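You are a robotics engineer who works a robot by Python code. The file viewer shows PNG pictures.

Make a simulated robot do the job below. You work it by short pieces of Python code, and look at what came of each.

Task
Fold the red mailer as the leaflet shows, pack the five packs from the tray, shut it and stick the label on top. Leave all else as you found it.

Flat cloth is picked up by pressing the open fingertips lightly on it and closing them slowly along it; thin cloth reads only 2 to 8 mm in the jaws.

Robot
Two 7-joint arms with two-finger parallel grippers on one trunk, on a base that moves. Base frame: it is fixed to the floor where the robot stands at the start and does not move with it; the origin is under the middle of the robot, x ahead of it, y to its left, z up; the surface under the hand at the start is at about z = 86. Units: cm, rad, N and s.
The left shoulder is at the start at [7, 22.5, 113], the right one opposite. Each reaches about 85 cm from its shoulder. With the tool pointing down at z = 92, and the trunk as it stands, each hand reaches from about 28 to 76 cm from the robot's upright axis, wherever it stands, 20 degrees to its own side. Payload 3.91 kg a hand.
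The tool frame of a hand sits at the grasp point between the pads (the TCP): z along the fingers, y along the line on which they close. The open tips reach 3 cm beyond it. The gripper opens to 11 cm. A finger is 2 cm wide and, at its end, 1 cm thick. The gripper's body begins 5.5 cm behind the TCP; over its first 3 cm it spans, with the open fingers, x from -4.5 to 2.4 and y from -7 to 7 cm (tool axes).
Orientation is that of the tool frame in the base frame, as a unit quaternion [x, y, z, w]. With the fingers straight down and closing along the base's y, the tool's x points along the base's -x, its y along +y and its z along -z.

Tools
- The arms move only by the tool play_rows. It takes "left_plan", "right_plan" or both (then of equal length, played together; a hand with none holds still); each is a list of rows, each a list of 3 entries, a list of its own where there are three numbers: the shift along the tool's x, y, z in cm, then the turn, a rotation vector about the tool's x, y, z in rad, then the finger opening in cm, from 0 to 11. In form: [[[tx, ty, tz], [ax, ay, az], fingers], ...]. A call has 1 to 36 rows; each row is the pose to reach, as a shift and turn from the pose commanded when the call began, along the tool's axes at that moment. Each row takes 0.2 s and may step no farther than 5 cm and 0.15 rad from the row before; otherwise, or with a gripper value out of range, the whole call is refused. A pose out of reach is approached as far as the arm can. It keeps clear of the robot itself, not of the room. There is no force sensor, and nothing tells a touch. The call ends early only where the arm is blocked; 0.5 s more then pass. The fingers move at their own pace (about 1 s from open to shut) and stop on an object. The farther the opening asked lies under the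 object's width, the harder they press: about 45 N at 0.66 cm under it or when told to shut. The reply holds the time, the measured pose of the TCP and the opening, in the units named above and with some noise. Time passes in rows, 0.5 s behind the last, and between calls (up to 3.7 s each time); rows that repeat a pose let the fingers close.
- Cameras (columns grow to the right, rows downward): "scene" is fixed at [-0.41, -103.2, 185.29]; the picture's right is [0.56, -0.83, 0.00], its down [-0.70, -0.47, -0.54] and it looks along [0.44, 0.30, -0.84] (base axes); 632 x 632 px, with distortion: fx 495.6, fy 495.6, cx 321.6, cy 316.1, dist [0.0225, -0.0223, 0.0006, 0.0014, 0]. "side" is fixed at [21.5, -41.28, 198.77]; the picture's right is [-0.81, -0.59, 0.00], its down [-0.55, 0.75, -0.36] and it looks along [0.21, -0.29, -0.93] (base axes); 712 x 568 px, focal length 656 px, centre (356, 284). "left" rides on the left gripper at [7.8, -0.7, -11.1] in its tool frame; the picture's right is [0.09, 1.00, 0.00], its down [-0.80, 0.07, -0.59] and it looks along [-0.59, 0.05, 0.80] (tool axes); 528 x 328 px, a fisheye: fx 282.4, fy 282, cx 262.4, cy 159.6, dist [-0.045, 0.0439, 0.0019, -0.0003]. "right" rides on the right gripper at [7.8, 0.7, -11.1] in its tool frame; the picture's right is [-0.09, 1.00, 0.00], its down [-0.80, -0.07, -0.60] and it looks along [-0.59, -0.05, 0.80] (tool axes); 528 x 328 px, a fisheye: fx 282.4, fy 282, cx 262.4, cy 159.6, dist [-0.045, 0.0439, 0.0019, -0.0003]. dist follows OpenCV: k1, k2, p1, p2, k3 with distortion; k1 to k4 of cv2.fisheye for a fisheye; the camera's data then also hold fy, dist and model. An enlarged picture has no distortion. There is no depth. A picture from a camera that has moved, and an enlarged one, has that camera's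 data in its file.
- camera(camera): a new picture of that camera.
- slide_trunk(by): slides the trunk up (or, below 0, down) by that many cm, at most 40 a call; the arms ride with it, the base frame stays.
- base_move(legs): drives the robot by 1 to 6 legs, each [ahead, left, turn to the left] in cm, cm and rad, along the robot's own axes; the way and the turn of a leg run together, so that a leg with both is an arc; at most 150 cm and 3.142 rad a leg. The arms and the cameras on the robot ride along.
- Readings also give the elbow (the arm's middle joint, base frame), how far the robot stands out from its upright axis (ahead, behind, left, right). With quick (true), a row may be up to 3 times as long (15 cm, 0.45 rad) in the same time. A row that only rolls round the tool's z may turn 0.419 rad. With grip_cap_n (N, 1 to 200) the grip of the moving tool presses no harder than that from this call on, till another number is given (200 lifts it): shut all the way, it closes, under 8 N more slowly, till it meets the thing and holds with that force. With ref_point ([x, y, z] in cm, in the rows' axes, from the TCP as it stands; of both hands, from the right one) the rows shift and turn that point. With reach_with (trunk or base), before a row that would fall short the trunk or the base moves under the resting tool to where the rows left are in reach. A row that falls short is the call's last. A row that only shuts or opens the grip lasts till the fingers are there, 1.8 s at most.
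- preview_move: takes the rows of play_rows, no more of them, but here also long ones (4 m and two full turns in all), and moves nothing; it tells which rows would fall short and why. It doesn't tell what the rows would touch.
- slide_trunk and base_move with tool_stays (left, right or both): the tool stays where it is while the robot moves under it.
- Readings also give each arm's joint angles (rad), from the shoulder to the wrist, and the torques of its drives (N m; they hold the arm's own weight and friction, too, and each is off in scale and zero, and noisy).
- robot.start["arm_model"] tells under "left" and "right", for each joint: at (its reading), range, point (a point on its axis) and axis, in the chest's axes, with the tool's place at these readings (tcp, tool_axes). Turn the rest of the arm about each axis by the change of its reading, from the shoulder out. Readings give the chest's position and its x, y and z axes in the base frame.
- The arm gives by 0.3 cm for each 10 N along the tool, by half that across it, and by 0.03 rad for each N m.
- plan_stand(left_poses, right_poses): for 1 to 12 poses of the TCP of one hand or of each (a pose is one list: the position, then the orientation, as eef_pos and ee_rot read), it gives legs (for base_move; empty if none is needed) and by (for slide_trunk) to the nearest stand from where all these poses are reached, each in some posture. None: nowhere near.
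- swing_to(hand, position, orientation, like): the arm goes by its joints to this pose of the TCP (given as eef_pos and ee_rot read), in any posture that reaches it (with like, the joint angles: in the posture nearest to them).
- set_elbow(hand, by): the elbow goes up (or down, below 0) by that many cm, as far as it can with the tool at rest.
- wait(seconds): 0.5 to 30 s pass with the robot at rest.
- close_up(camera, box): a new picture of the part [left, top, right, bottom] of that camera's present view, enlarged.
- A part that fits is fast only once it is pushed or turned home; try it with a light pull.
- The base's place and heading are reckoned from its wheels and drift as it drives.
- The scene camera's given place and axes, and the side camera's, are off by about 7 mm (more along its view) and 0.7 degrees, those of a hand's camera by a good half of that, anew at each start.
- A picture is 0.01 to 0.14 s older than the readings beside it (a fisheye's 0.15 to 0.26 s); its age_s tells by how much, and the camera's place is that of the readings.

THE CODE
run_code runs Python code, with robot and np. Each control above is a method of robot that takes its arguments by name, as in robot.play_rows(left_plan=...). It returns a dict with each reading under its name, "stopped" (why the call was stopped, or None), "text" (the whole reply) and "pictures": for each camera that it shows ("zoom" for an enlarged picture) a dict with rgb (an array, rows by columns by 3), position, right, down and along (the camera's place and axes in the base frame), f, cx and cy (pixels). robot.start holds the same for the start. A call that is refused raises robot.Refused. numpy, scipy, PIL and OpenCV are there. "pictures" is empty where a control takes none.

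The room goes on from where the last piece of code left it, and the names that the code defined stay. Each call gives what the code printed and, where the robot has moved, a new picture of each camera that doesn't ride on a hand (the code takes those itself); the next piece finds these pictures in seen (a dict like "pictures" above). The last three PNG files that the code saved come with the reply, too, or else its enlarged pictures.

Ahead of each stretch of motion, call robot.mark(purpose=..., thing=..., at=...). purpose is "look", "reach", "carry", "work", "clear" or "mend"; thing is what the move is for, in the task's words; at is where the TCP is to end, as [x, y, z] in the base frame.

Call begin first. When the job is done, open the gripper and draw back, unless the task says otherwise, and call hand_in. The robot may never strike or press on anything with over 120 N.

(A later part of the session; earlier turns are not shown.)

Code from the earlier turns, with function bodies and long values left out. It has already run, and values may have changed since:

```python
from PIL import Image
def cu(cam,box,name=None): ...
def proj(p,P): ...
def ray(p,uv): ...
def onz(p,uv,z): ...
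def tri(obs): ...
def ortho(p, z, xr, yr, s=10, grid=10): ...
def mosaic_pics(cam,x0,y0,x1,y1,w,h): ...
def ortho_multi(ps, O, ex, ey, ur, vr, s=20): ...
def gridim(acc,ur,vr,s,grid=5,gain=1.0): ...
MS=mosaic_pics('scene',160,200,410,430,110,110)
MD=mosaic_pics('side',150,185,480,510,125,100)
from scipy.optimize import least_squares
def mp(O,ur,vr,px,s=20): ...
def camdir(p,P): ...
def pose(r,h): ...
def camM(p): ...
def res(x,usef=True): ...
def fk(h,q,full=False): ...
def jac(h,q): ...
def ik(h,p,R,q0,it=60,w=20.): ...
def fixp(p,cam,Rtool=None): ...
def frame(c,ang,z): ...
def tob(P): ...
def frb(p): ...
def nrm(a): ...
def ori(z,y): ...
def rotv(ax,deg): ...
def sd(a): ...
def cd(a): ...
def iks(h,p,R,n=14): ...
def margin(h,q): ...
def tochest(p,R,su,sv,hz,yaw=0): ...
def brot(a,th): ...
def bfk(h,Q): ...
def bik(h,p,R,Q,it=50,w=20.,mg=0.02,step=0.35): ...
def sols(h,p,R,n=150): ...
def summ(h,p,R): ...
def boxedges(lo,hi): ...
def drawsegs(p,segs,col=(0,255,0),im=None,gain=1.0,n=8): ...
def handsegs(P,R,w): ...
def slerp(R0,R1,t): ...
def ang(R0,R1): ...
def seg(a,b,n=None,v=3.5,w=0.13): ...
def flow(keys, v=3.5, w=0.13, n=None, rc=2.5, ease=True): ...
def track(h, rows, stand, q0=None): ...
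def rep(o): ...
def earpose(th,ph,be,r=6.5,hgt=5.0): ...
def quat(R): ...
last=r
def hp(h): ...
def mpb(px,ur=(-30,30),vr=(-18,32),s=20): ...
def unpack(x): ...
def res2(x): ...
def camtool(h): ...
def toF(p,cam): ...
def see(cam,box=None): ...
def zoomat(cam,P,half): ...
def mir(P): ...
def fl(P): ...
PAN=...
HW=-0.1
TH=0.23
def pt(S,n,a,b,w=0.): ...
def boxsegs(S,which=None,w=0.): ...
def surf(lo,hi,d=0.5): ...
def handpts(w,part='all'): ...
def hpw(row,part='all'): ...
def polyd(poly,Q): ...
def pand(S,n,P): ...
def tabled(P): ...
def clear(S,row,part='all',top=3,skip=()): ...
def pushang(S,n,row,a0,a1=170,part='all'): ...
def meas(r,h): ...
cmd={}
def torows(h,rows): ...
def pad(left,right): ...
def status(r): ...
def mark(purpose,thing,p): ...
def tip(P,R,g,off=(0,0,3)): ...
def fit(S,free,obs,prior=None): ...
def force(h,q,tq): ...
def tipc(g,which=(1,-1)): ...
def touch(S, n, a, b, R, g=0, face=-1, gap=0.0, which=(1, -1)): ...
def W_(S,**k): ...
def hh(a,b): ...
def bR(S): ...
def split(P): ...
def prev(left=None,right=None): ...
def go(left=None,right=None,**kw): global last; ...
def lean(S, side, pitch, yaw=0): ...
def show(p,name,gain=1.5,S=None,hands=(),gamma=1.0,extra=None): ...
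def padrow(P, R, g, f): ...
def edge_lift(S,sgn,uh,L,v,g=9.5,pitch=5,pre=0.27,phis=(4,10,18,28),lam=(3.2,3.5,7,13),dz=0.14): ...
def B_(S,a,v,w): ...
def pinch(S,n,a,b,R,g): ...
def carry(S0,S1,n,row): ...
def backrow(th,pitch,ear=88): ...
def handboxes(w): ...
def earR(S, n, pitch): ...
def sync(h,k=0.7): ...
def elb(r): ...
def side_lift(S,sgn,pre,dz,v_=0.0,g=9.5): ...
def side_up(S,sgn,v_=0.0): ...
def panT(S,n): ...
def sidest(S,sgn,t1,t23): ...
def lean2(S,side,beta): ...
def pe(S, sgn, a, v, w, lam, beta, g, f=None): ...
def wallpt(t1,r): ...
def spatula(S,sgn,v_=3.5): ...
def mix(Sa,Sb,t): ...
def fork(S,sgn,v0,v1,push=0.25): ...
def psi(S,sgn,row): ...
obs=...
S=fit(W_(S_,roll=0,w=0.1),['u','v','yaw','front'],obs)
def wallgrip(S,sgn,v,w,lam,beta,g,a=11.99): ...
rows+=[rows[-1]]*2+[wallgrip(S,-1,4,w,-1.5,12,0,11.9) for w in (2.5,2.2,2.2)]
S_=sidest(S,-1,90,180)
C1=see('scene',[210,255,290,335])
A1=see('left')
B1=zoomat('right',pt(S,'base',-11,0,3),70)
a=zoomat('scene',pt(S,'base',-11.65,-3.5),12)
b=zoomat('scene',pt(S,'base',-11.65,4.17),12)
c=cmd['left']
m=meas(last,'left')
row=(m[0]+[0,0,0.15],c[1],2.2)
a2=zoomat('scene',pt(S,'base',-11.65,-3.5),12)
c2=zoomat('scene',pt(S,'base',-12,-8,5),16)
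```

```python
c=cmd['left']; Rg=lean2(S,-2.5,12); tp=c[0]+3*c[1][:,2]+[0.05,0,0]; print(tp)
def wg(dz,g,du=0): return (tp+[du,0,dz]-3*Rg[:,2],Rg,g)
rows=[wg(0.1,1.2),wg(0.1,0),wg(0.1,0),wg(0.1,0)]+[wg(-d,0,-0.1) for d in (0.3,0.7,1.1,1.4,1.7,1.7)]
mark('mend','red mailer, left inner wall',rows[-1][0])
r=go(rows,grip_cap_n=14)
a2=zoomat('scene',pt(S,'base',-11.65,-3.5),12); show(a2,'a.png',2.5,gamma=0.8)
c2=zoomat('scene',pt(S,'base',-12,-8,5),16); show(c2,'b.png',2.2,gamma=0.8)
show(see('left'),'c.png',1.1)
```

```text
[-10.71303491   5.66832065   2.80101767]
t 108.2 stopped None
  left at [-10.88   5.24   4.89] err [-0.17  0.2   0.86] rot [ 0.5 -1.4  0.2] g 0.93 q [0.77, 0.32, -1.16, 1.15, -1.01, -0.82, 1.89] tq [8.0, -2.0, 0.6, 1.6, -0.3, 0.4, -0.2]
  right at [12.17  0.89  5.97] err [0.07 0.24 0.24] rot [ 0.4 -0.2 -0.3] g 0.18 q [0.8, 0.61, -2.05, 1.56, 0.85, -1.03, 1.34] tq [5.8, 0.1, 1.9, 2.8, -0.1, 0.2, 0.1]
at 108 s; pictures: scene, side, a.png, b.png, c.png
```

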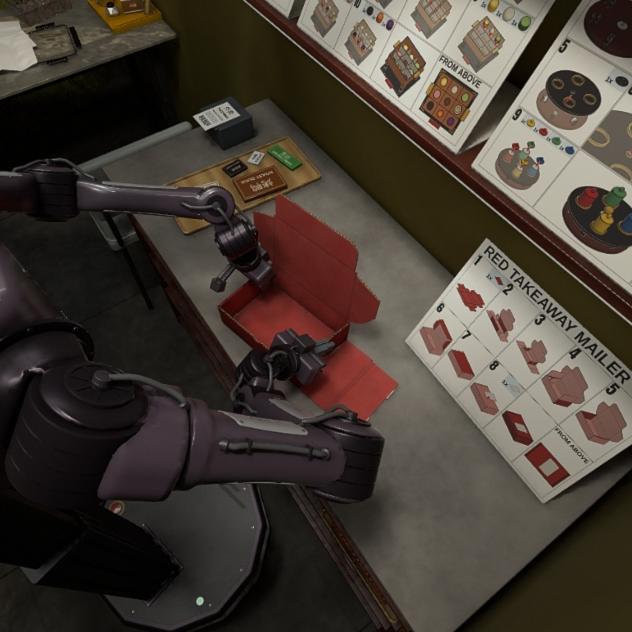

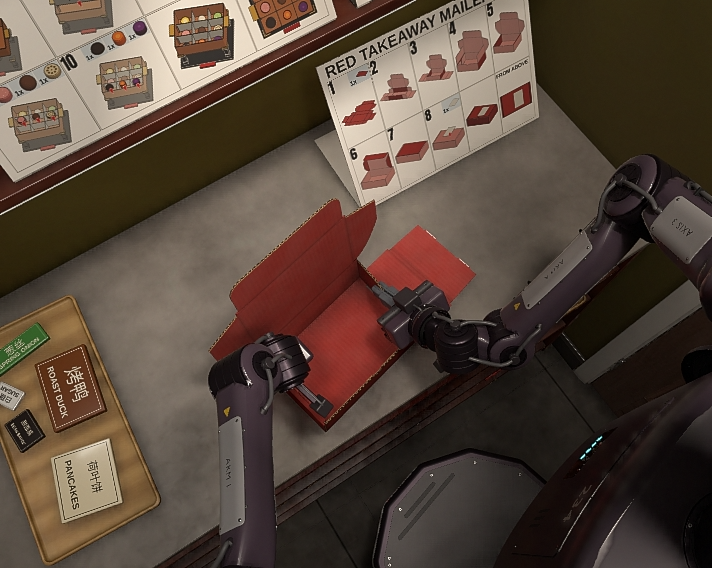

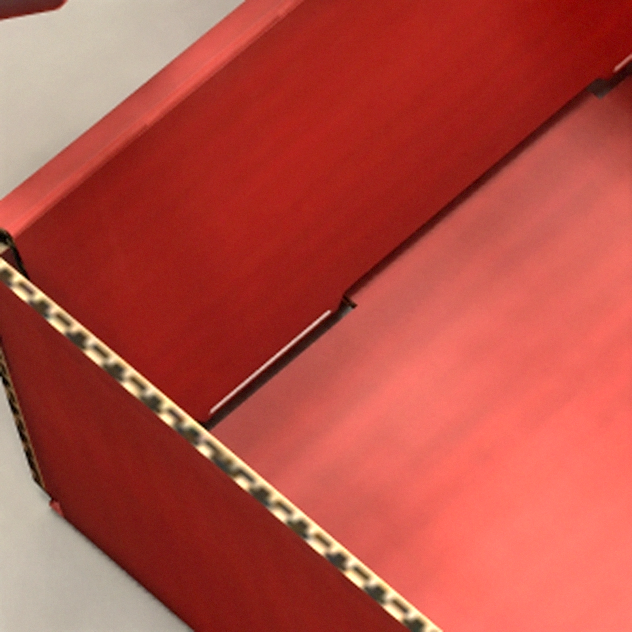

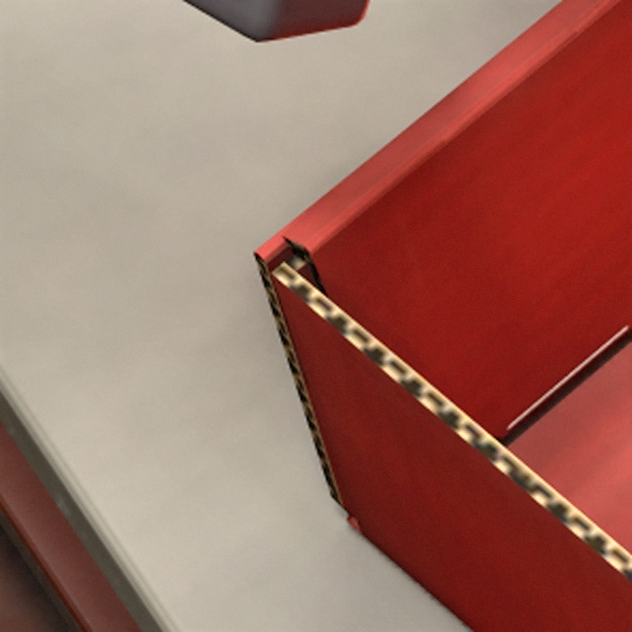

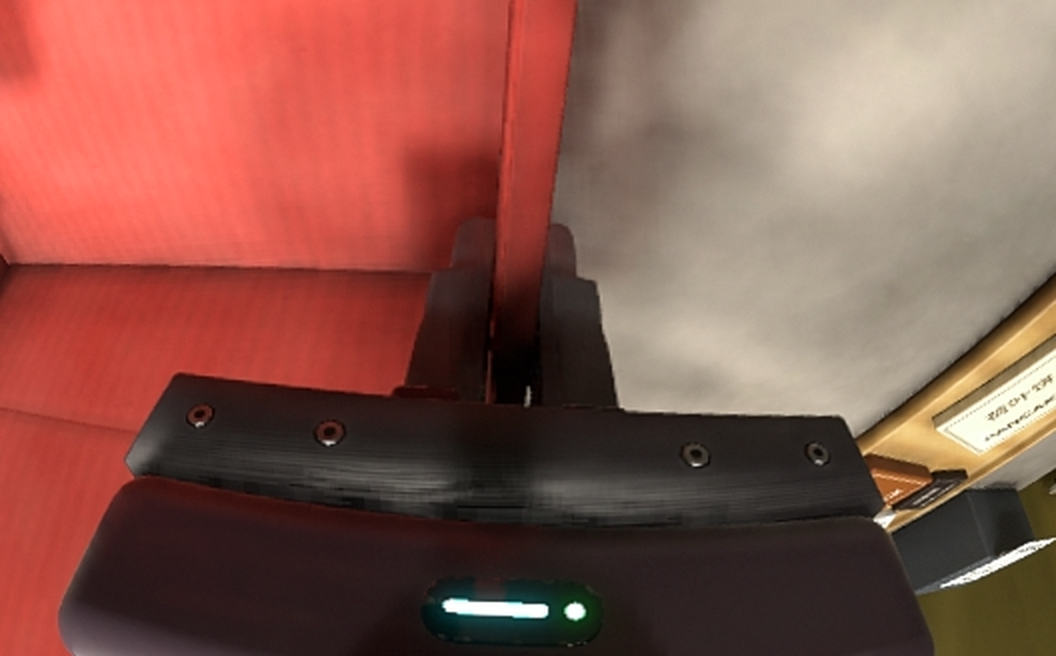

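```python
p1=zoomat('scene',pt(S,'base',-11.65,0,3),40); show(p1,'a.png',2.0,gamma=0.8)
p2=zoomat('side',pt(S,'base',-6,0,3),70); show(p2,'b.png',1.5,gamma=0.8)
p3=see('left'); show(p3,'c.png',1.5,gamma=0.8)
print(p1['position'],p2['position'],p3['position'])
print(PAN)
```

```text
[ 44.61655521 -37.03185966  98.91697319] [-19.80904169 -22.58519449 112.84148547] [-10.77497487  -4.95752572  14.16315077]
{'base': (None, None, None, [(-12.3, -7.95), (12.3, -7.95), (12.3, 7.95), (-12.3, 7.95)]), 'front': ('base', (0, -7.95), (-1, 0), [(-12.03, -7.95), (12.03, -7.95), (12.03, -15.15), (-12.03, -15.15)]), 'back': ('base', (0, 7.95), (1, 0), [(-12.03, 7.95), (12.03, 7.95), (12.03, 15.2), (-12.03, 15.2)]), 'eFR': ('front', (12.04, 0), (0, -1), [(12.04, -8.22), (19.1, -8.22), (19.44, -8.6), (19.44, -13.37), (16.98, -14.63), (12.04, -15.0)]), 'eFL': ('front', (-12.04, 0), (0, 1), [(-12.04, -8.22), (-19.1, -8.22), (-19.44, -8.6), (-19.44, -13.37), (-16.98, -14.63), (-12.04, -15.0)]), 'eBR': ('back', (12.04, 0), (0, -1), [(12.04, 8.22), (19.1, 8.22), (19.44, 8.6), (19.44, 13.37), (16.98, 14.63), (12.04, 15.0)]), 'eBL': ('back', (-12.04, 0), (0, 1), [(-12.04, 8.22), (-19.1, 8.22), (-19.44, 8.6), (-19.44, 13.37), (-16.98, 14.63), (-12.04, 15.0)]), 'lid': ('back', (0, 15.2), (1, 0), [(-11.23, 15.2), (11.23, 15.2), (11.23, 30.62), (-11.23, 30.62)]), 'fR': ('lid', (11.23, 0), (0, -1), [(11.23, 15.3), (12.3, 15.5), (13.4, 16.1), (14.4, 17.0), (15.4, 18.3), (16.5, 20), (17.54, 21.9), (17.54, 27.7), (11.23, 29.9)]), 'fL': ('lid', (-11.23, 0), (0, 1), [(-11.23, 15.3), (-12.3, 15.5), (-13.4, 16.1), (-14.4, 17.0), (-15.4, 18.3), (-16.5, 20), (-17.54, 21.9), (-17.54, 27.7), (-11.23, 29.9)]), 'tuck': ('lid', (0, 30.62), (1, 0), [(-10.7, 30.62), (10.7, 30.62), (10.7, 35.3), (10.1, 36.6), (8.7, 37.2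), (-8.7, 37.2), (-10.1, 36.6), (-10.7, 35.3)]), 'wR': ('base', (12.3, 0), (0, -1), [(12.3, -8), (19.64, -8), (19.64, 8), (12.3, 8)]), 'sR': ('wR', (19.64, 0), (0, -1), [(19.64, -7.6), (20.25, -7.6), (20.25, 7.6), (19.64, 7.6)]), 'iR': ('sR', (20.25, 0), (0, -1), [(20.25, -7.6), (27.35, -7.3), (27.35, -5.6), (27.6, -5.4), (27.6, -2.9), (27.35, -2.7), (27.35, 2.7), (27.6, 2.9), (27.6, 5.4), (27.35, 5.6), (27.35, 7.3), (20.25, 7.6)]), 'wL': ('base', (-12.3, 0), (0, 1), [(-12.3, -8), (-19.64, -8), (-19.64, 8), (-12.3, 8)]), 'sL': ('wL', (-19.64, 0), (0, 1), [(-19.64, -7.6), (-20.25, -7.6), (-20.25, 7.6), (-19.64, 7.6)]), 'iL': ('sL', (-20.25, 0), (0, 1), [(-20.25, -7.6), (-27.35, -7.3), (-27.35, -5.6), (-27.6, -5.4), (-27.6, -2.9), (-27.35, -2.7), (-27.35, 2.7), (-27.6, 2.9), (-27.6, 5.4), (-27.35, 5.6), (-27.35, 7.3), (-20.25, 7.6)])}
at 108 s; pictures: a.png, b.png, c.png
```

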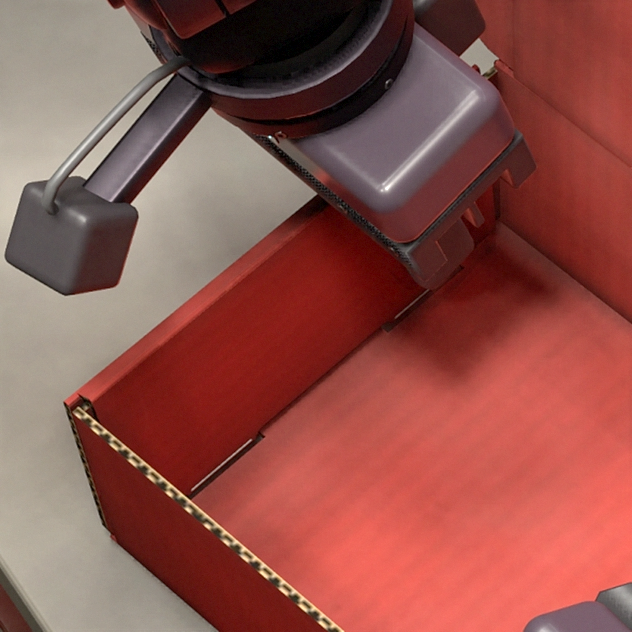

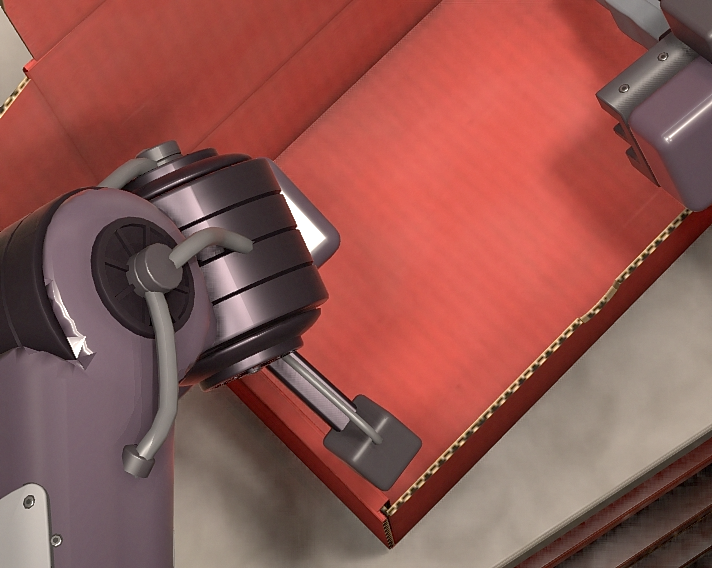

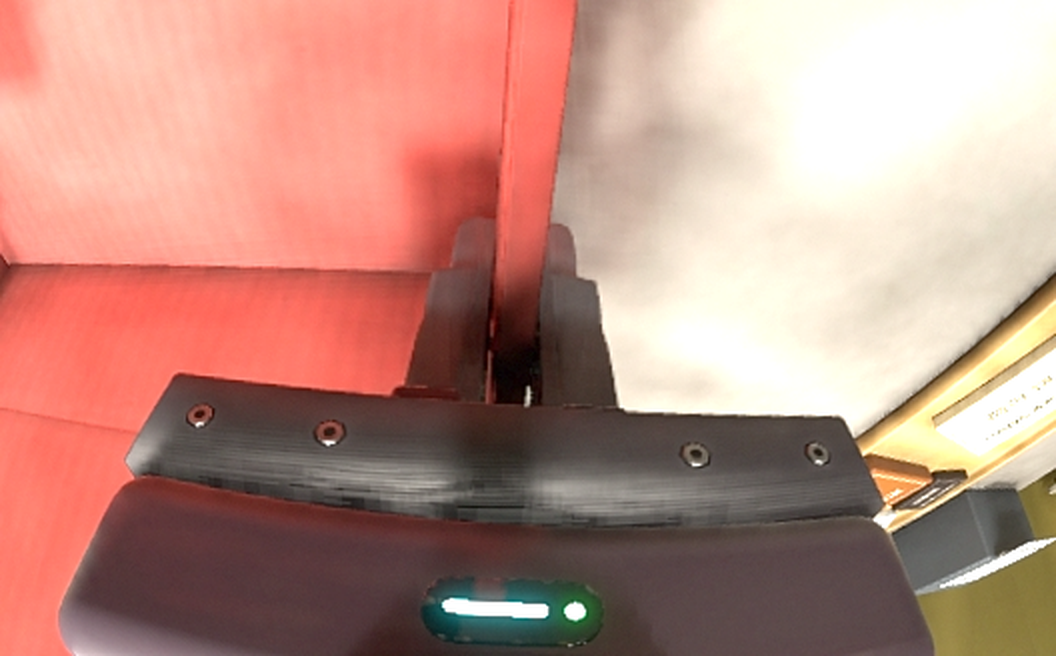

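```python
def tile(ps,name,gain=2.5,gamma=0.8):
    ims=[np.clip(255*(p['rgb']/255.*gain)**gamma,0,255).astype(np.uint8) for p in ps]
    h=max(i.shape[0] for i in ims); ims=[np.pad(i,((0,h-i.shape[0]),(0,0),(0,0))) for i in ims]
    Image.fromarray(np.hstack(ims)).save(name)
a=zoomat('scene',pt(S,'base',-11.65,-4.2),9); b=zoomat('scene',pt(S,'base',-11.65,4.2),9)
tile([a,b],'a.png')
c=zoomat('scene',pt(S,'base',-12,-7.8,7.2),9); d=zoomat('scene',pt(S,'base',-12,8.4,7.2),9)
tile([c,d],'b.png')
e=zoomat('side',pt(S,'base',-12,-7.8,6),14); tile([e],'c.png')
print(meas(last,'left'),cmd['left'],meas(last,'right'),cmd['right'])
```

```text
(array([-10.88046455,   5.24271116,   4.89445492]), array([[-0.0441552 , -0.99896541, -0.01088267],
       [-0.97498689,  0.04071499,  0.21850138],
       [-0.21783223,  0.02025844, -0.97577596]]), 0.93) (array([-10.71313329,   5.03947349,   4.03266754]), array([[-0.05291992, -0.99804336, -0.03330054],
       [-0.97675711,  0.04479724,  0.20961572],
       [-0.2077138 ,  0.04361939, -0.97721662]]), np.float64(0.0)) (array([12.16750421,  0.88697515,  5.97445492]), array([[-0.06039753, -0.9922243 ,  0.10882587],
       [-0.54337154,  0.12413769,  0.83026333],
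       [-0.83731685, -0.00898703, -0.54664406]]), 0.18) (array([12.10242828,  0.65095447,  5.73648814]), array([[-0.06110364, -0.99281362,  0.10289535],
       [-0.54889548,  0.11952393,  0.82730151],
       [-0.83365467, -0.00592766, -0.55225425]]), np.float64(0.0))
at 108 s; pictures: a.png, b.png, c.png
```

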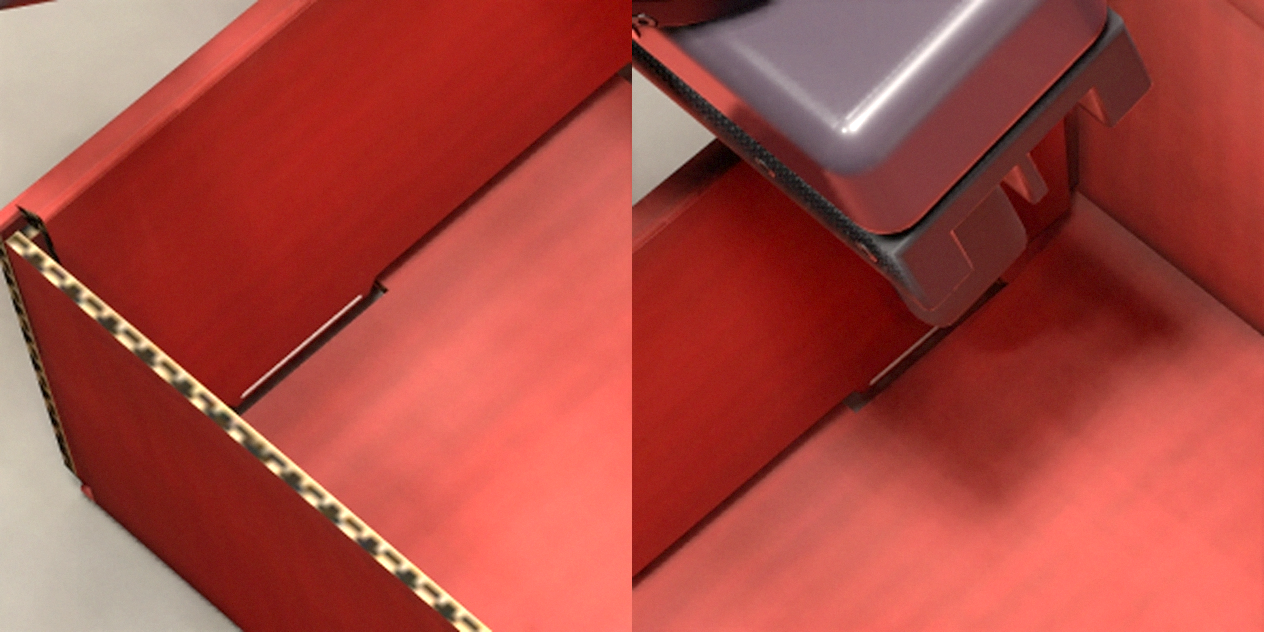

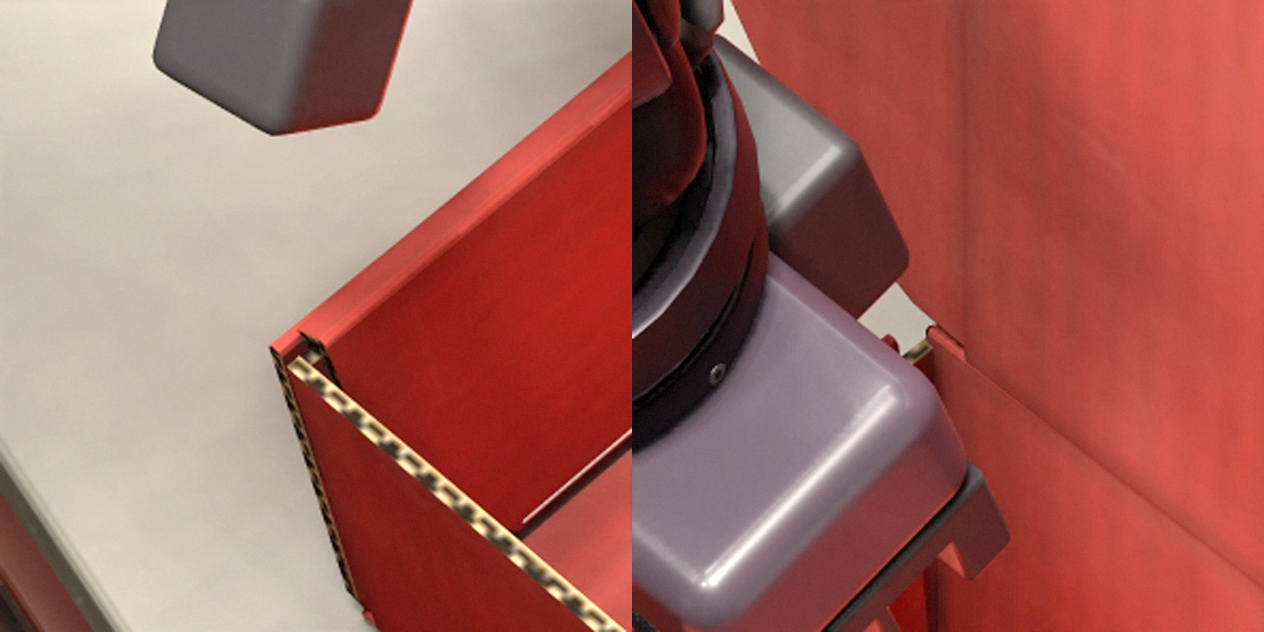

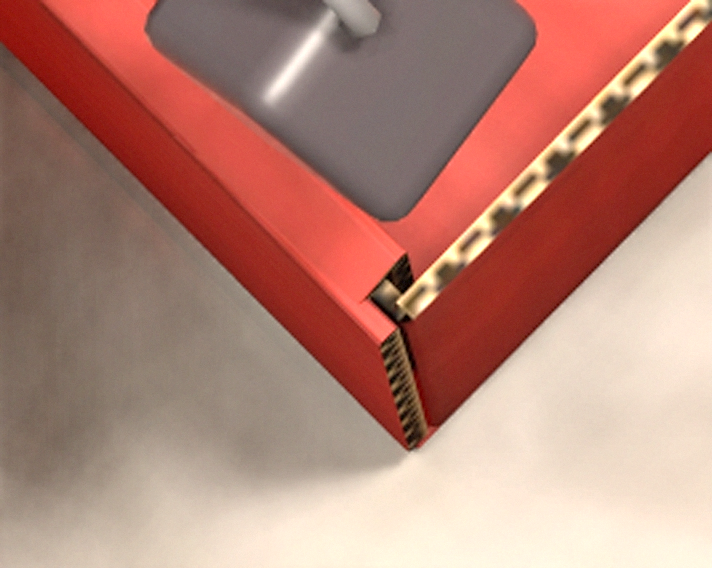

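```python
print(HW,TH)
S['t23L']=180; S['wL']=90; S['w']=0
mL=meas(last,'left')
for be in (26,28,30,33):
    R=lean2(S,0.0,be); wt=7.58-(5.5*cd(be)-2.3*sd(be))
    row=(np.array([mL[0][0]+0.05,mL[0][1]+0.3,wt]),R,1.0)
    P=hpw(row); 
    cam=[p for p in P if p[1]<row[0][1]-8]
    print(be,round(wt,2),'lowest',P[:,2].min().round(2),'cam low',np.round(min(cam,key=lambda p:p[2]),2),clear(S,row,top=6))
```

```text
-0.1 0.23
26 3.64 lowest 0.51 cam low [-9.54 -8.17  8.12] [('eBL', 0.0), ('sL', 0.0), ('iL', 0.0), ('wL', 0.37), ('base', 0.51), ('table', 0.74)]
28 3.8 lowest 0.69 cam low [-9.55 -8.32  7.8 ] [('eBL', 0.0), ('sL', 0.0), ('iL', 0.0), ('wL', 0.37), ('base', 0.69), ('table', 0.92)]
30 3.97 lowest 0.87 cam low [-9.56 -8.45  7.48] [('eBL', 0.0), ('sL', 0.0), ('iL', 0.0), ('wL', 0.36), ('base', 0.87), ('table', 1.1)]
33 4.22 lowest 1.16 cam low [-9.56 -8.61  7.  ] [('eBL', 0.0), ('sL', 0.0), ('iL', 0.0), ('wL', 0.36), ('front', 0.99), ('base', 1.16)]
at 108 s; pictures: none, as the robot has not moved
```

```python
mL=meas(last,'left'); vdir=bR(S)[:,1]
c0=cmd['left']
R28=lean2(S,0.8,28)
p0=np.array([mL[0][0]+0.05,mL[0][1]-0.05,4.85])
p1=p0+vdir*0.35+np.array([0.03,0,-0.6])
rows=[(p0,c0[1],1.6),(p0,c0[1],1.6)]+flow([(p0,c0[1],1.6),(p1,R28,1.6)],n=4)
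prev(rows,None)
mark('work','left side wall of the mailer: press its top down',p1)
go(rows,None)
a=zoomat('scene',pt(S,'base',-11.65,-4.2),20); b=see('left')
tile([a],'a.png'); show(b,'b.png',1.0)
```

```text
6 rows: every row is in reach
t 109.9 stopped None
  left at [-10.88   5.45   4.13] err [-0.09 -0.09 -0.12] rot [ 0.1 -0.3  0.1] g 1.66 q [0.73, 0.48, -1.37, 1.38, -0.51, -0.84, 1.76] tq [14.8, 1.1, 6.8, 4.8, 1.1, -0.4, -0.0]
  right at [12.18  0.91  5.98] err [0.08 0.26 0.25] rot [ 0.3 -0.  -0.2] g 0.18 q [0.8, 0.61, -2.06, 1.57, 0.86, -1.03, 1.33] tq [5.4, 0.4, 1.6, 2.4, -0.3, 0.0, 0.0]
at 110 s; pictures: scene, side, a.png, b.png
```

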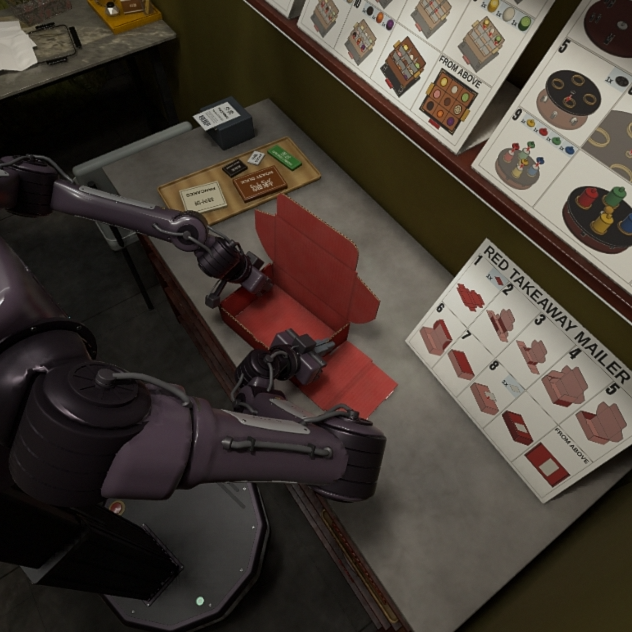

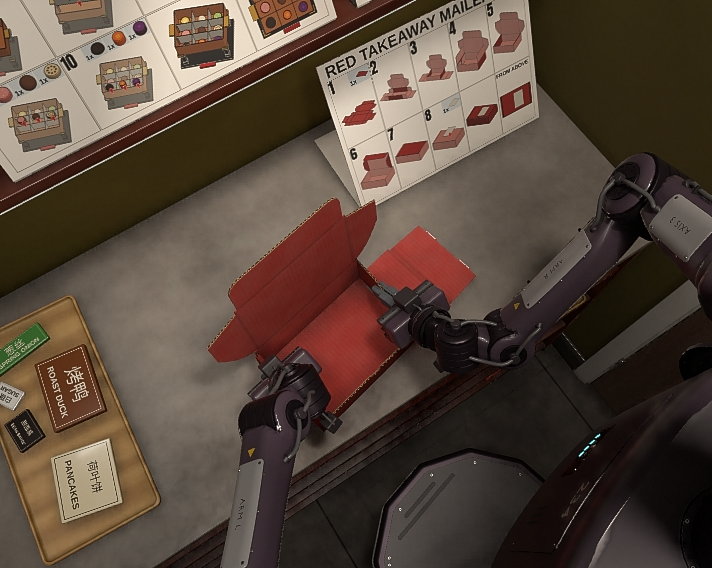

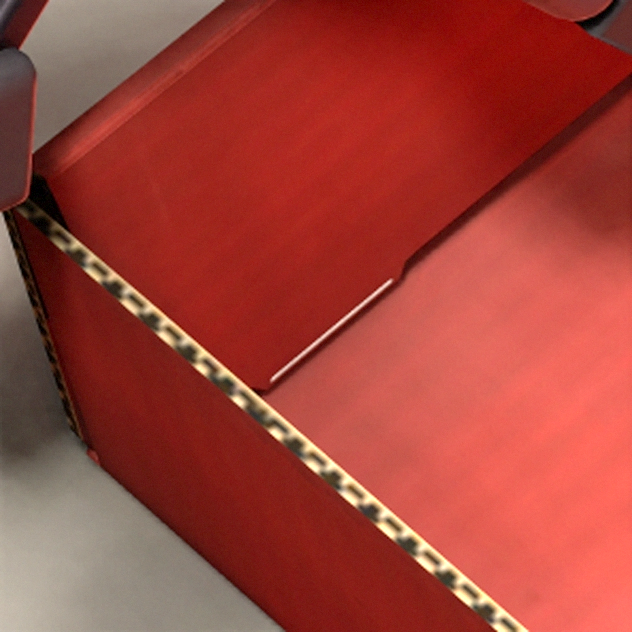

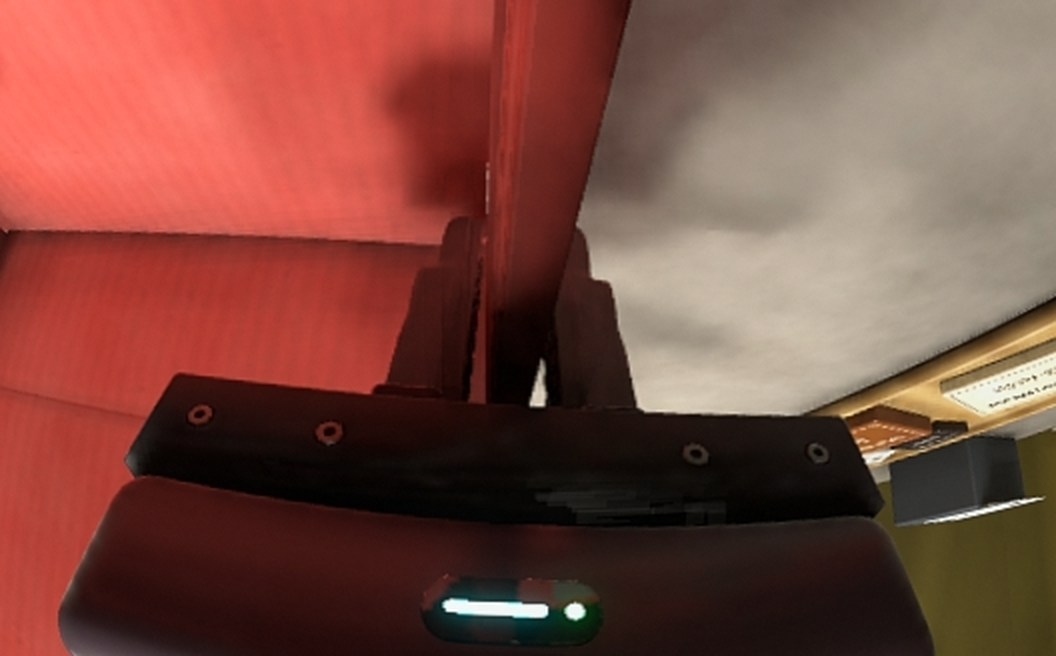

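```python
c0=cmd['left']; tq0=np.array(last['left_joint_torques']) if 'left_joint_torques' in last else None
rows=[(c0[0],c0[1],0.0)]+[(c0[0]+np.array([0,0,-d]),c0[1],0.0) for d in (0.1,0.3,0.6,0.9,1.2,1.35)]
mark('work','left side wall of the mailer: press inner wall out and its top down',rows[-1][0])
go(rows,None,grip_cap_n=9)
a=zoomat('scene',pt(S,'base',-11.65,-4.2),20); b=see('left')
tile([a],'a.png'); show(b,'b.png',1.0)
print(last['text'])
```

```text
t 112.6 stopped None
  left at [-10.92   5.52   3.7 ] err [-0.13 -0.02  0.8 ] rot [0.  0.5 0.3] g 0.94 q [0.73, 0.46, -1.38, 1.35, -0.5, -0.85, 1.75] tq [7.0, -1.2, 2.2, 1.4, -0.2, 1.4, -0.1]
  right at [12.18  0.88  5.97] err [0.08 0.23 0.24] rot [ 0.5 -0.2 -0.4] g 0.18 q [0.8, 0.61, -2.05, 1.56, 0.85, -1.03, 1.34] tq [5.3, 0.0, 1.6, 3.4, -0.4, 0.2, -0.0]
t: 112.6
left_eef_pos: [48.52, -53.23, 89.98]
left_ee_rot: [0.079, 0.967, -0.022, 0.241]
left_gripper_width: 0.94
left_joint angles: [0.726, 0.463, -1.377, 1.349, -0.499, -0.846, 1.749]
left_joint torques: [6.95, -1.16, 2.17, 1.38, -0.2, 1.38, -0.06]
left_elbow: [25.23, -23.75, 122.48]
right_eef_pos: [41.05, -75.57, 92.25]
right_ee_rot: [0.108, 0.872, -0.063, 0.473]
right_gripper_width: 0.18
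right_joint angles: [0.799, 0.614, -2.051, 1.559, 0.846, -1.028, 1.34]
right_joint torques: [5.32, 0.0, 1.64, 3.36, -0.37, 0.16, -0.01]
right_elbow: [15.38, -95.41, 124.52]
left joints allow a turn about the tool's z of: [5.76, -2.967]
trunk travel left (down, up): [-92.5, 1.5]
robot x, y, heading: [-4.54, -54.33, -0.121]
stands out: [55.0, 26.5, 41.6, 46.3]
chest position: [-4.67, -54.45, 142.95]
chest axes: [[0.9926, -0.1214, 0.0001], [0.1214, 0.9926, -0.0001], [-0.0001, 0.0001, 1.0]]
at 113 s; pictures: scene, side, a.png, b.png
```

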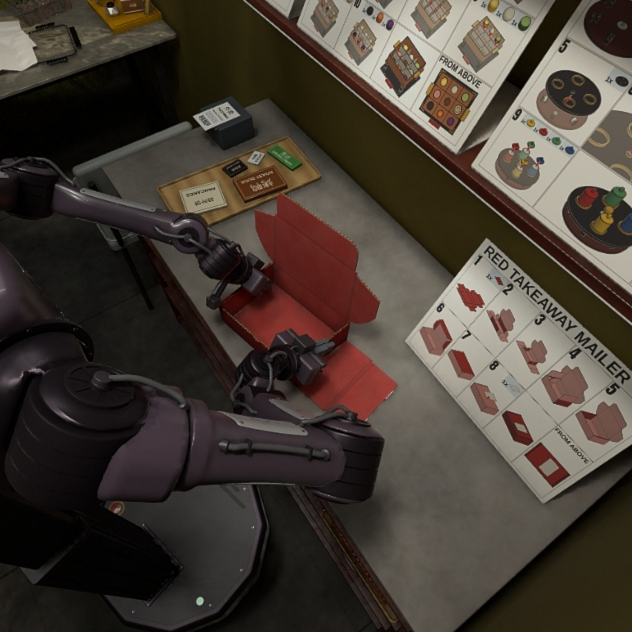

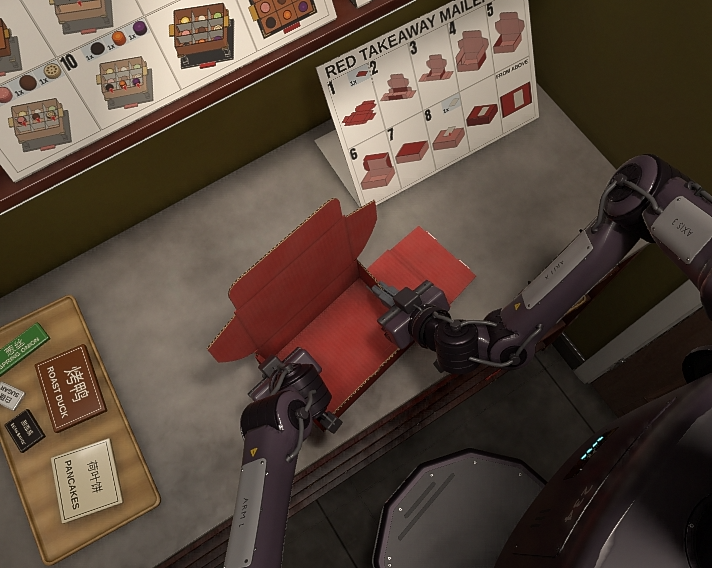

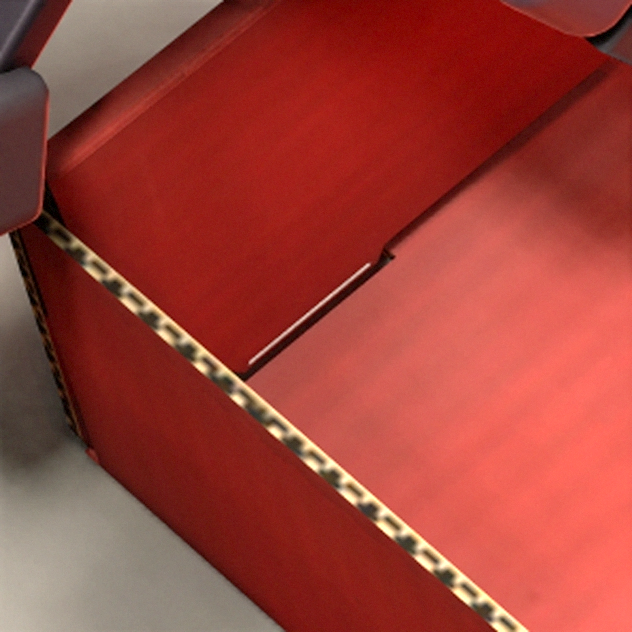

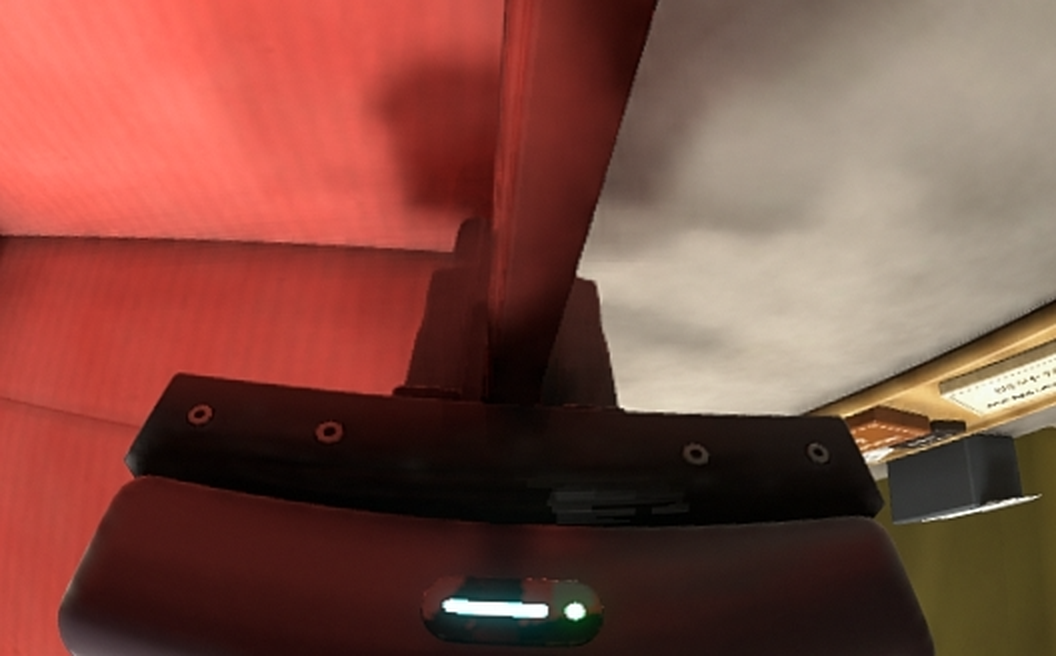

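```python
def crop(p,c,half,k):
    x,y=int(c[0]),int(c[1]); im=p['rgb'][max(0,y-half):y+half,max(0,x-half):x+half]
    return {'rgb':np.array(Image.fromarray(im).resize((im.shape[1]*k,im.shape[0]*k),Image.BICUBIC))}
def avg(cam,P,half,n=6):
    ps=[zoomat(cam,P,half) for _ in range(n)]; q=dict(ps[0]); q['rgb']=np.mean([p['rgb'].astype(float) for p in ps],0).astype(np.uint8); return q
A=avg('scene',pt(S,'base',-11.65,-4.2),20)
tile([crop(A,(320,310),105,6)],'a.png',3.0,0.7)
Bz=avg('scene',pt(S,'base',27,4.2),20); Cz=avg('side',pt(S,'base',27,4.2),20)
tile([Bz,Cz],'b.png',1.5,0.9)
Dz=avg('side',pt(S,'base',11.65,4.2),30); tile([Dz],'c.png',1.8,0.9)
print(A['f'],Bz['f'],Cz['f'])
```

```text
7761.9 7761.9 9311.6
at 113 s; pictures: a.png, b.png, c.png
```

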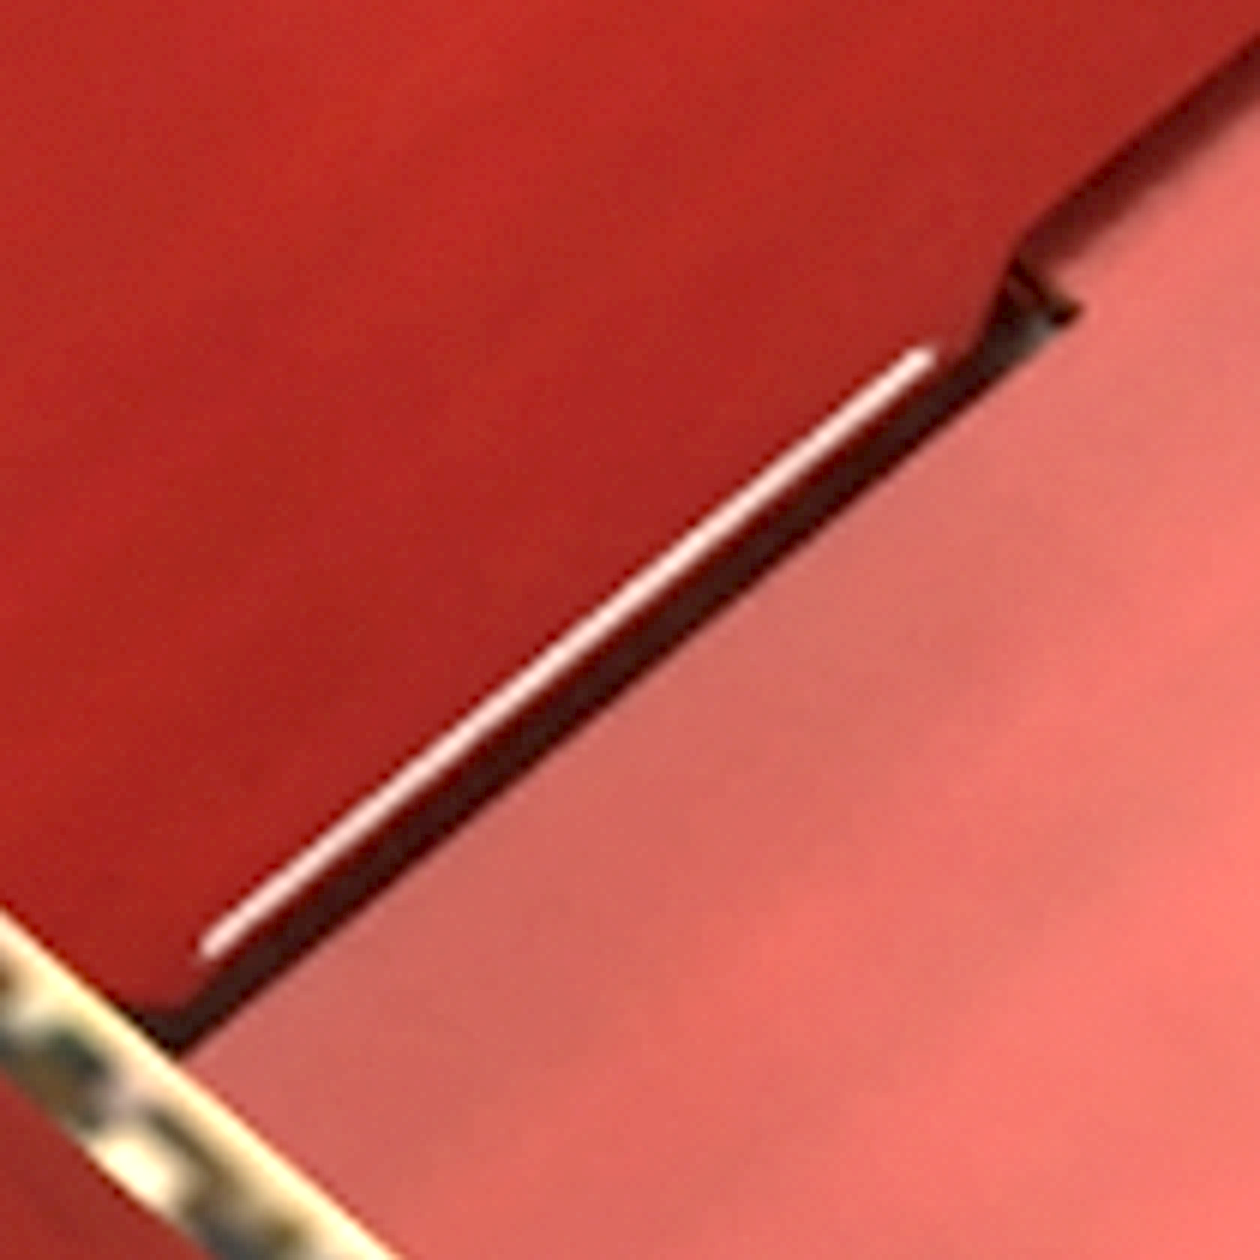

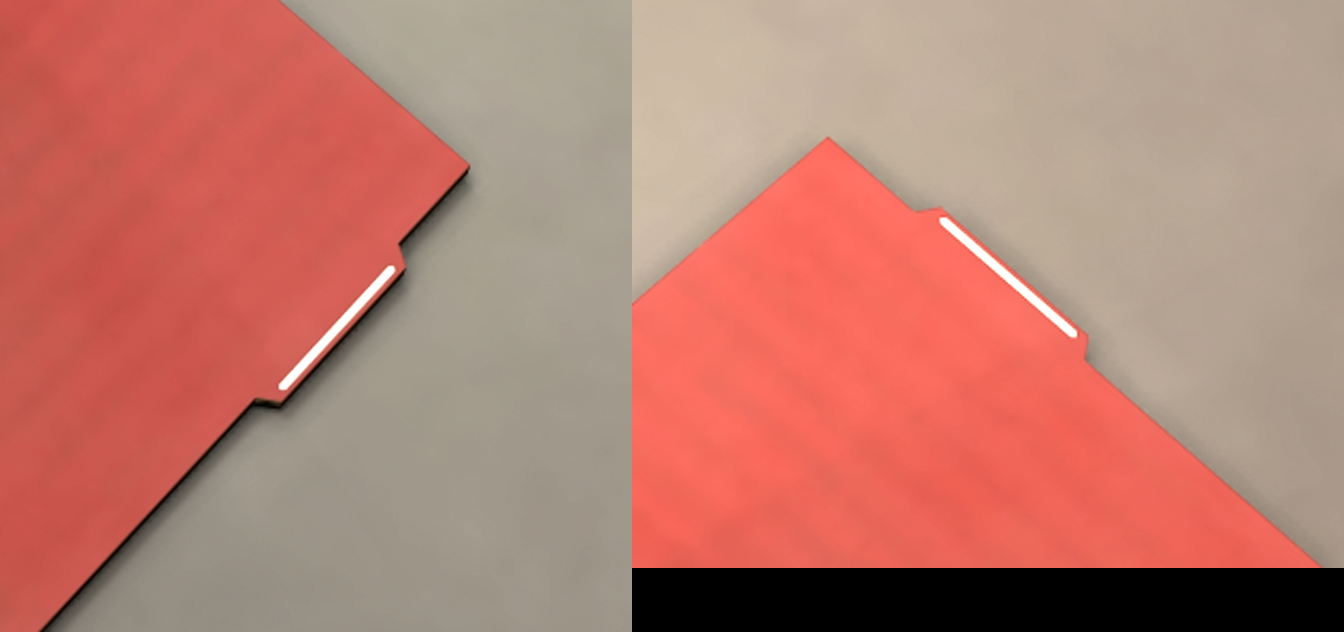

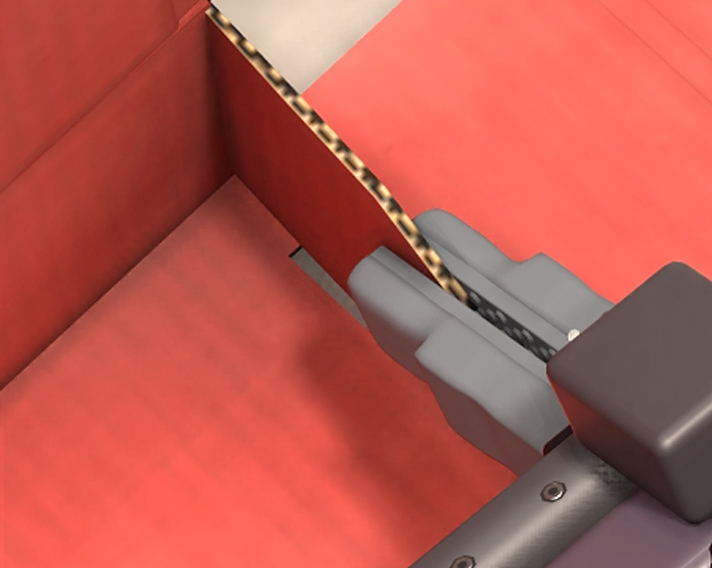

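```python
def ispic(x): return isinstance(x,dict) and 'rgb' in x and 'f' in x
for k,v in list(globals().items()):
    if ispic(v): print(k,v['rgb'].shape,round(v['f']),np.round(v['position'],1))
    elif isinstance(v,(list,tuple)) and len(v) and ispic(v[0]): print(k,'list',len(v),round(v[0]['f']),np.round(v[0]['position'],1))
    elif isinstance(v,dict) and len(v) and ispic(list(v.values())[0]): print(k,'dict',list(v.keys())[:6])
```

```text
seen dict ['scene', 'side']
a (632, 632, 3) 7762 [ 44.6 -37.   98.9]
b (328, 528, 3) 282 [-11.   -6.7   9.9]
S0 (632, 632, 3) 496 [  -0.4 -103.2  185.3]
D0 (568, 712, 3) 656 [ 21.5 -41.3 198.8]
MS list 9 2850 [  -0.4 -103.2  185.3]
MD list 12 3725 [ 21.5 -41.3 198.8]
MR list 20 493 [ 28.6 -49.  110.7]
ML list 12 493 [ 36.4  -4.9 121.1]
cams0 dict ['scene', 'side', 'right', 'left']
c (632, 632, 3) 7762 [ 44.6 -37.   98.9]
p (328, 528, 3) 282 [-13.4 -12.1  13.8]
LEAF_S (632, 632, 3) 2861 [  -0.4 -103.2  185.3]
Sf (632, 632, 3) 496 [  -0.3 -103.4  185.2]
Df (568, 712, 3) 656 [ 21.7 -41.3 199.1]
e (568, 712, 3) 10492 [-19.8 -22.6 112.8]
A (632, 632, 3) 7762 [ 44.6 -37.   98.9]
TRAY_S list 3 2850 [  -0.4 -103.2  185.3]
TRAY_D list 4 3725 [ 21.5 -41.3 198.8]
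PRE_R list 2 282 [ 36.5  -5.3 109.3]
REF_S (632, 632, 3) 496 [  -0.4 -103.2  185.3]
REF_D (568, 712, 3) 656 [ 21.5 -41.3 198.8]
MR1 list 20 493 [ 30.9 -64.3 109.4]
ML1 list 20 493 [ 13.2 -42.6 101.2]
p2 (568, 712, 3) 2660 [-19.8 -22.6 112.8]
A1 (328, 528, 3) 282 [-10.7  -5.1  14.8]
B1 (528, 528, 3) 497 [ 10.2 -11.8   5.3]
Lp (328, 528, 3) 282 [-13.4 -12.1  13.8]
C1 (632, 632, 3) 3917 [ 44.6 -37.   98.9]
D1 (568, 712, 3) 3547 [-19.8 -22.6 112.8]
Z1 (568, 712, 3) 4656 [-19.8 -22.6 112.8]
Z2 (632, 632, 3) 5220 [ 44.6 -37.   98.9]
Z3 (632, 632, 3) 4473 [ 44.6 -37.   98.9]
C2 (632, 632, 3) 1254 [ 44.6 -37.   98.9]
a2 (632, 632, 3) 7762 [ 44.6 -37.   98.9]
c2 (632, 632, 3) 7762 [ 44.6 -37.   98.9]
p3 (328, 528, 3) 282 [-10.8  -5.   14.2]
d (632, 632, 3) 7762 [ 44.6 -37.   98.9]
Bz (632, 632, 3) 7762 [ 44.6 -37.   98.9]
Cz (568, 712, 3) 9312 [-19.8 -22.6 112.8]
Dz (568, 712, 3) 6208 [-19.8 -22.6 112.8]
at 113 s; pictures: none, as the robot has not moved
```

```python
MDf=[toF(p,'side') for p in MD]; MSf=[toF(p,'scene') for p in MS]
o1=ortho_multi(MDf,[0,0,0],[1,0,0],[0,1,0],(-14,-10),(-7,7),80)
o2=ortho_multi(MSf,[0,0,0],[1,0,0],[0,1,0],(-14,-10),(-7,7),80)
o3=ortho_multi(MDf,[0,0,0],[1,0,0],[0,1,0],(-29,-25),(-7,7),80)
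ims=[np.array(gridim(o,ur,(-7,7),80,1,1.6)) for o,ur in ((o1,(-14,-10)),(o2,(-14,-10)),(o3,(-29,-25)))]
Image.fromarray(np.hstack(ims)).save('a.png')
```

```text
at 113 s; pictures: a.png
```

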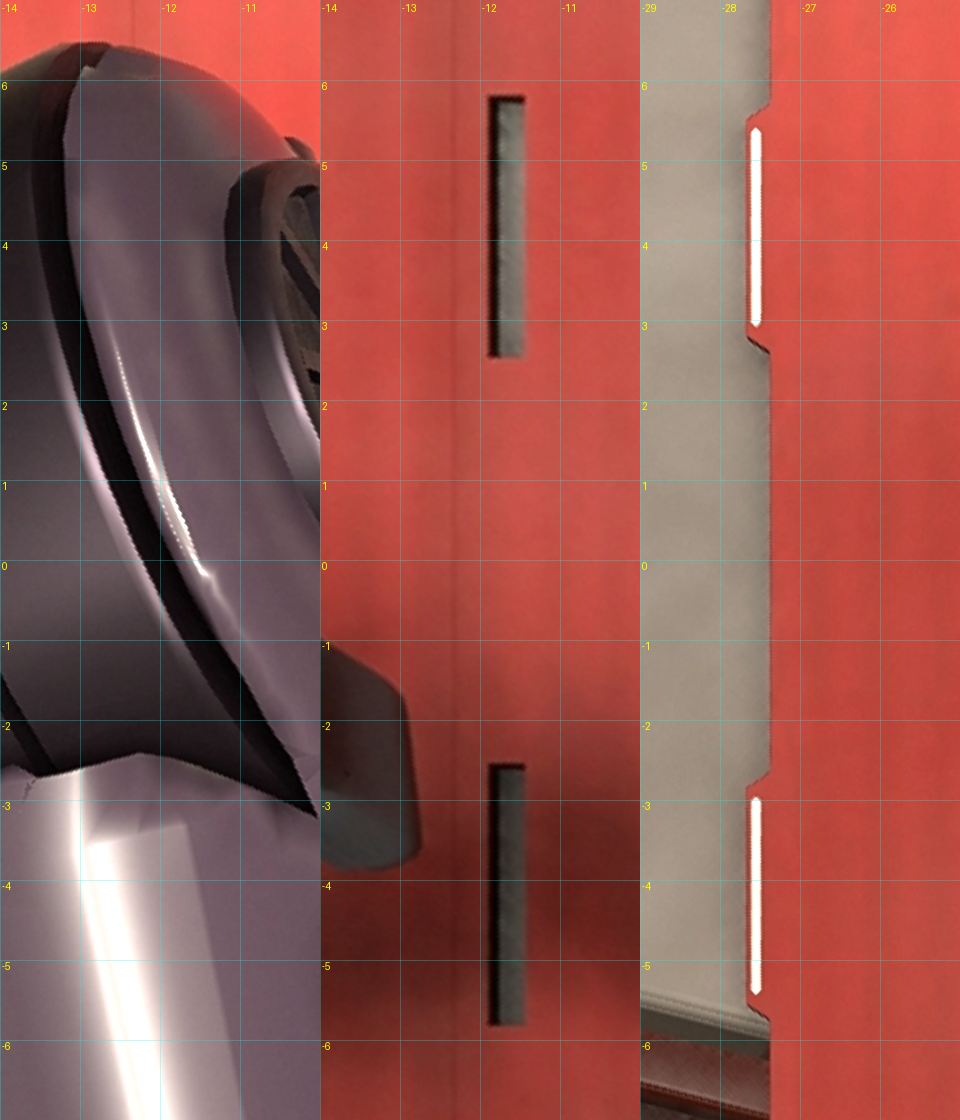

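```python
def cpx(x,y): return np.array([215+(x+0.5)/6-0.5,205+(y+0.5)/6-0.5])
C0=pt(S,'base',-11.44,-2.54,0); off=cpx(1085,310)-proj(A,C0); print('off px',off)
def sol(px,v):
    f=lambda x: proj(A,pt(S,'base',x[0],v,x[1]))+off-px
    return np.round(least_squares(f,[-11.6,0]).x,3)
print('white centre',sol(cpx(567,652),-4.175))
print('white far end',sol(cpx(934,352),-4.175+1.24),'near end',sol(cpx(200,955),-4.175-1.24))
print('shoulder',sol(cpx(1015,245),-2.62),'tab tip corner',sol(cpx(975,345),-2.83))
print('slot edge',onz(A,cpx(190,1058)-off,0),pt(S,'base',-11.44,-5.6,0))
```

```text
off px [-14.9483855   -2.62689739]
white centre [-11.518   0.187]
white far end [-11.538   0.148] near end [-11.482   0.242]
shoulder [-11.562   0.263] tab tip corner [-11.513   0.088]
slot edge [-10.35539782  -3.98112293   0.        ] [-10.38959704  -4.02139873   0.        ]
at 113 s; pictures: none, as the robot has not moved
```

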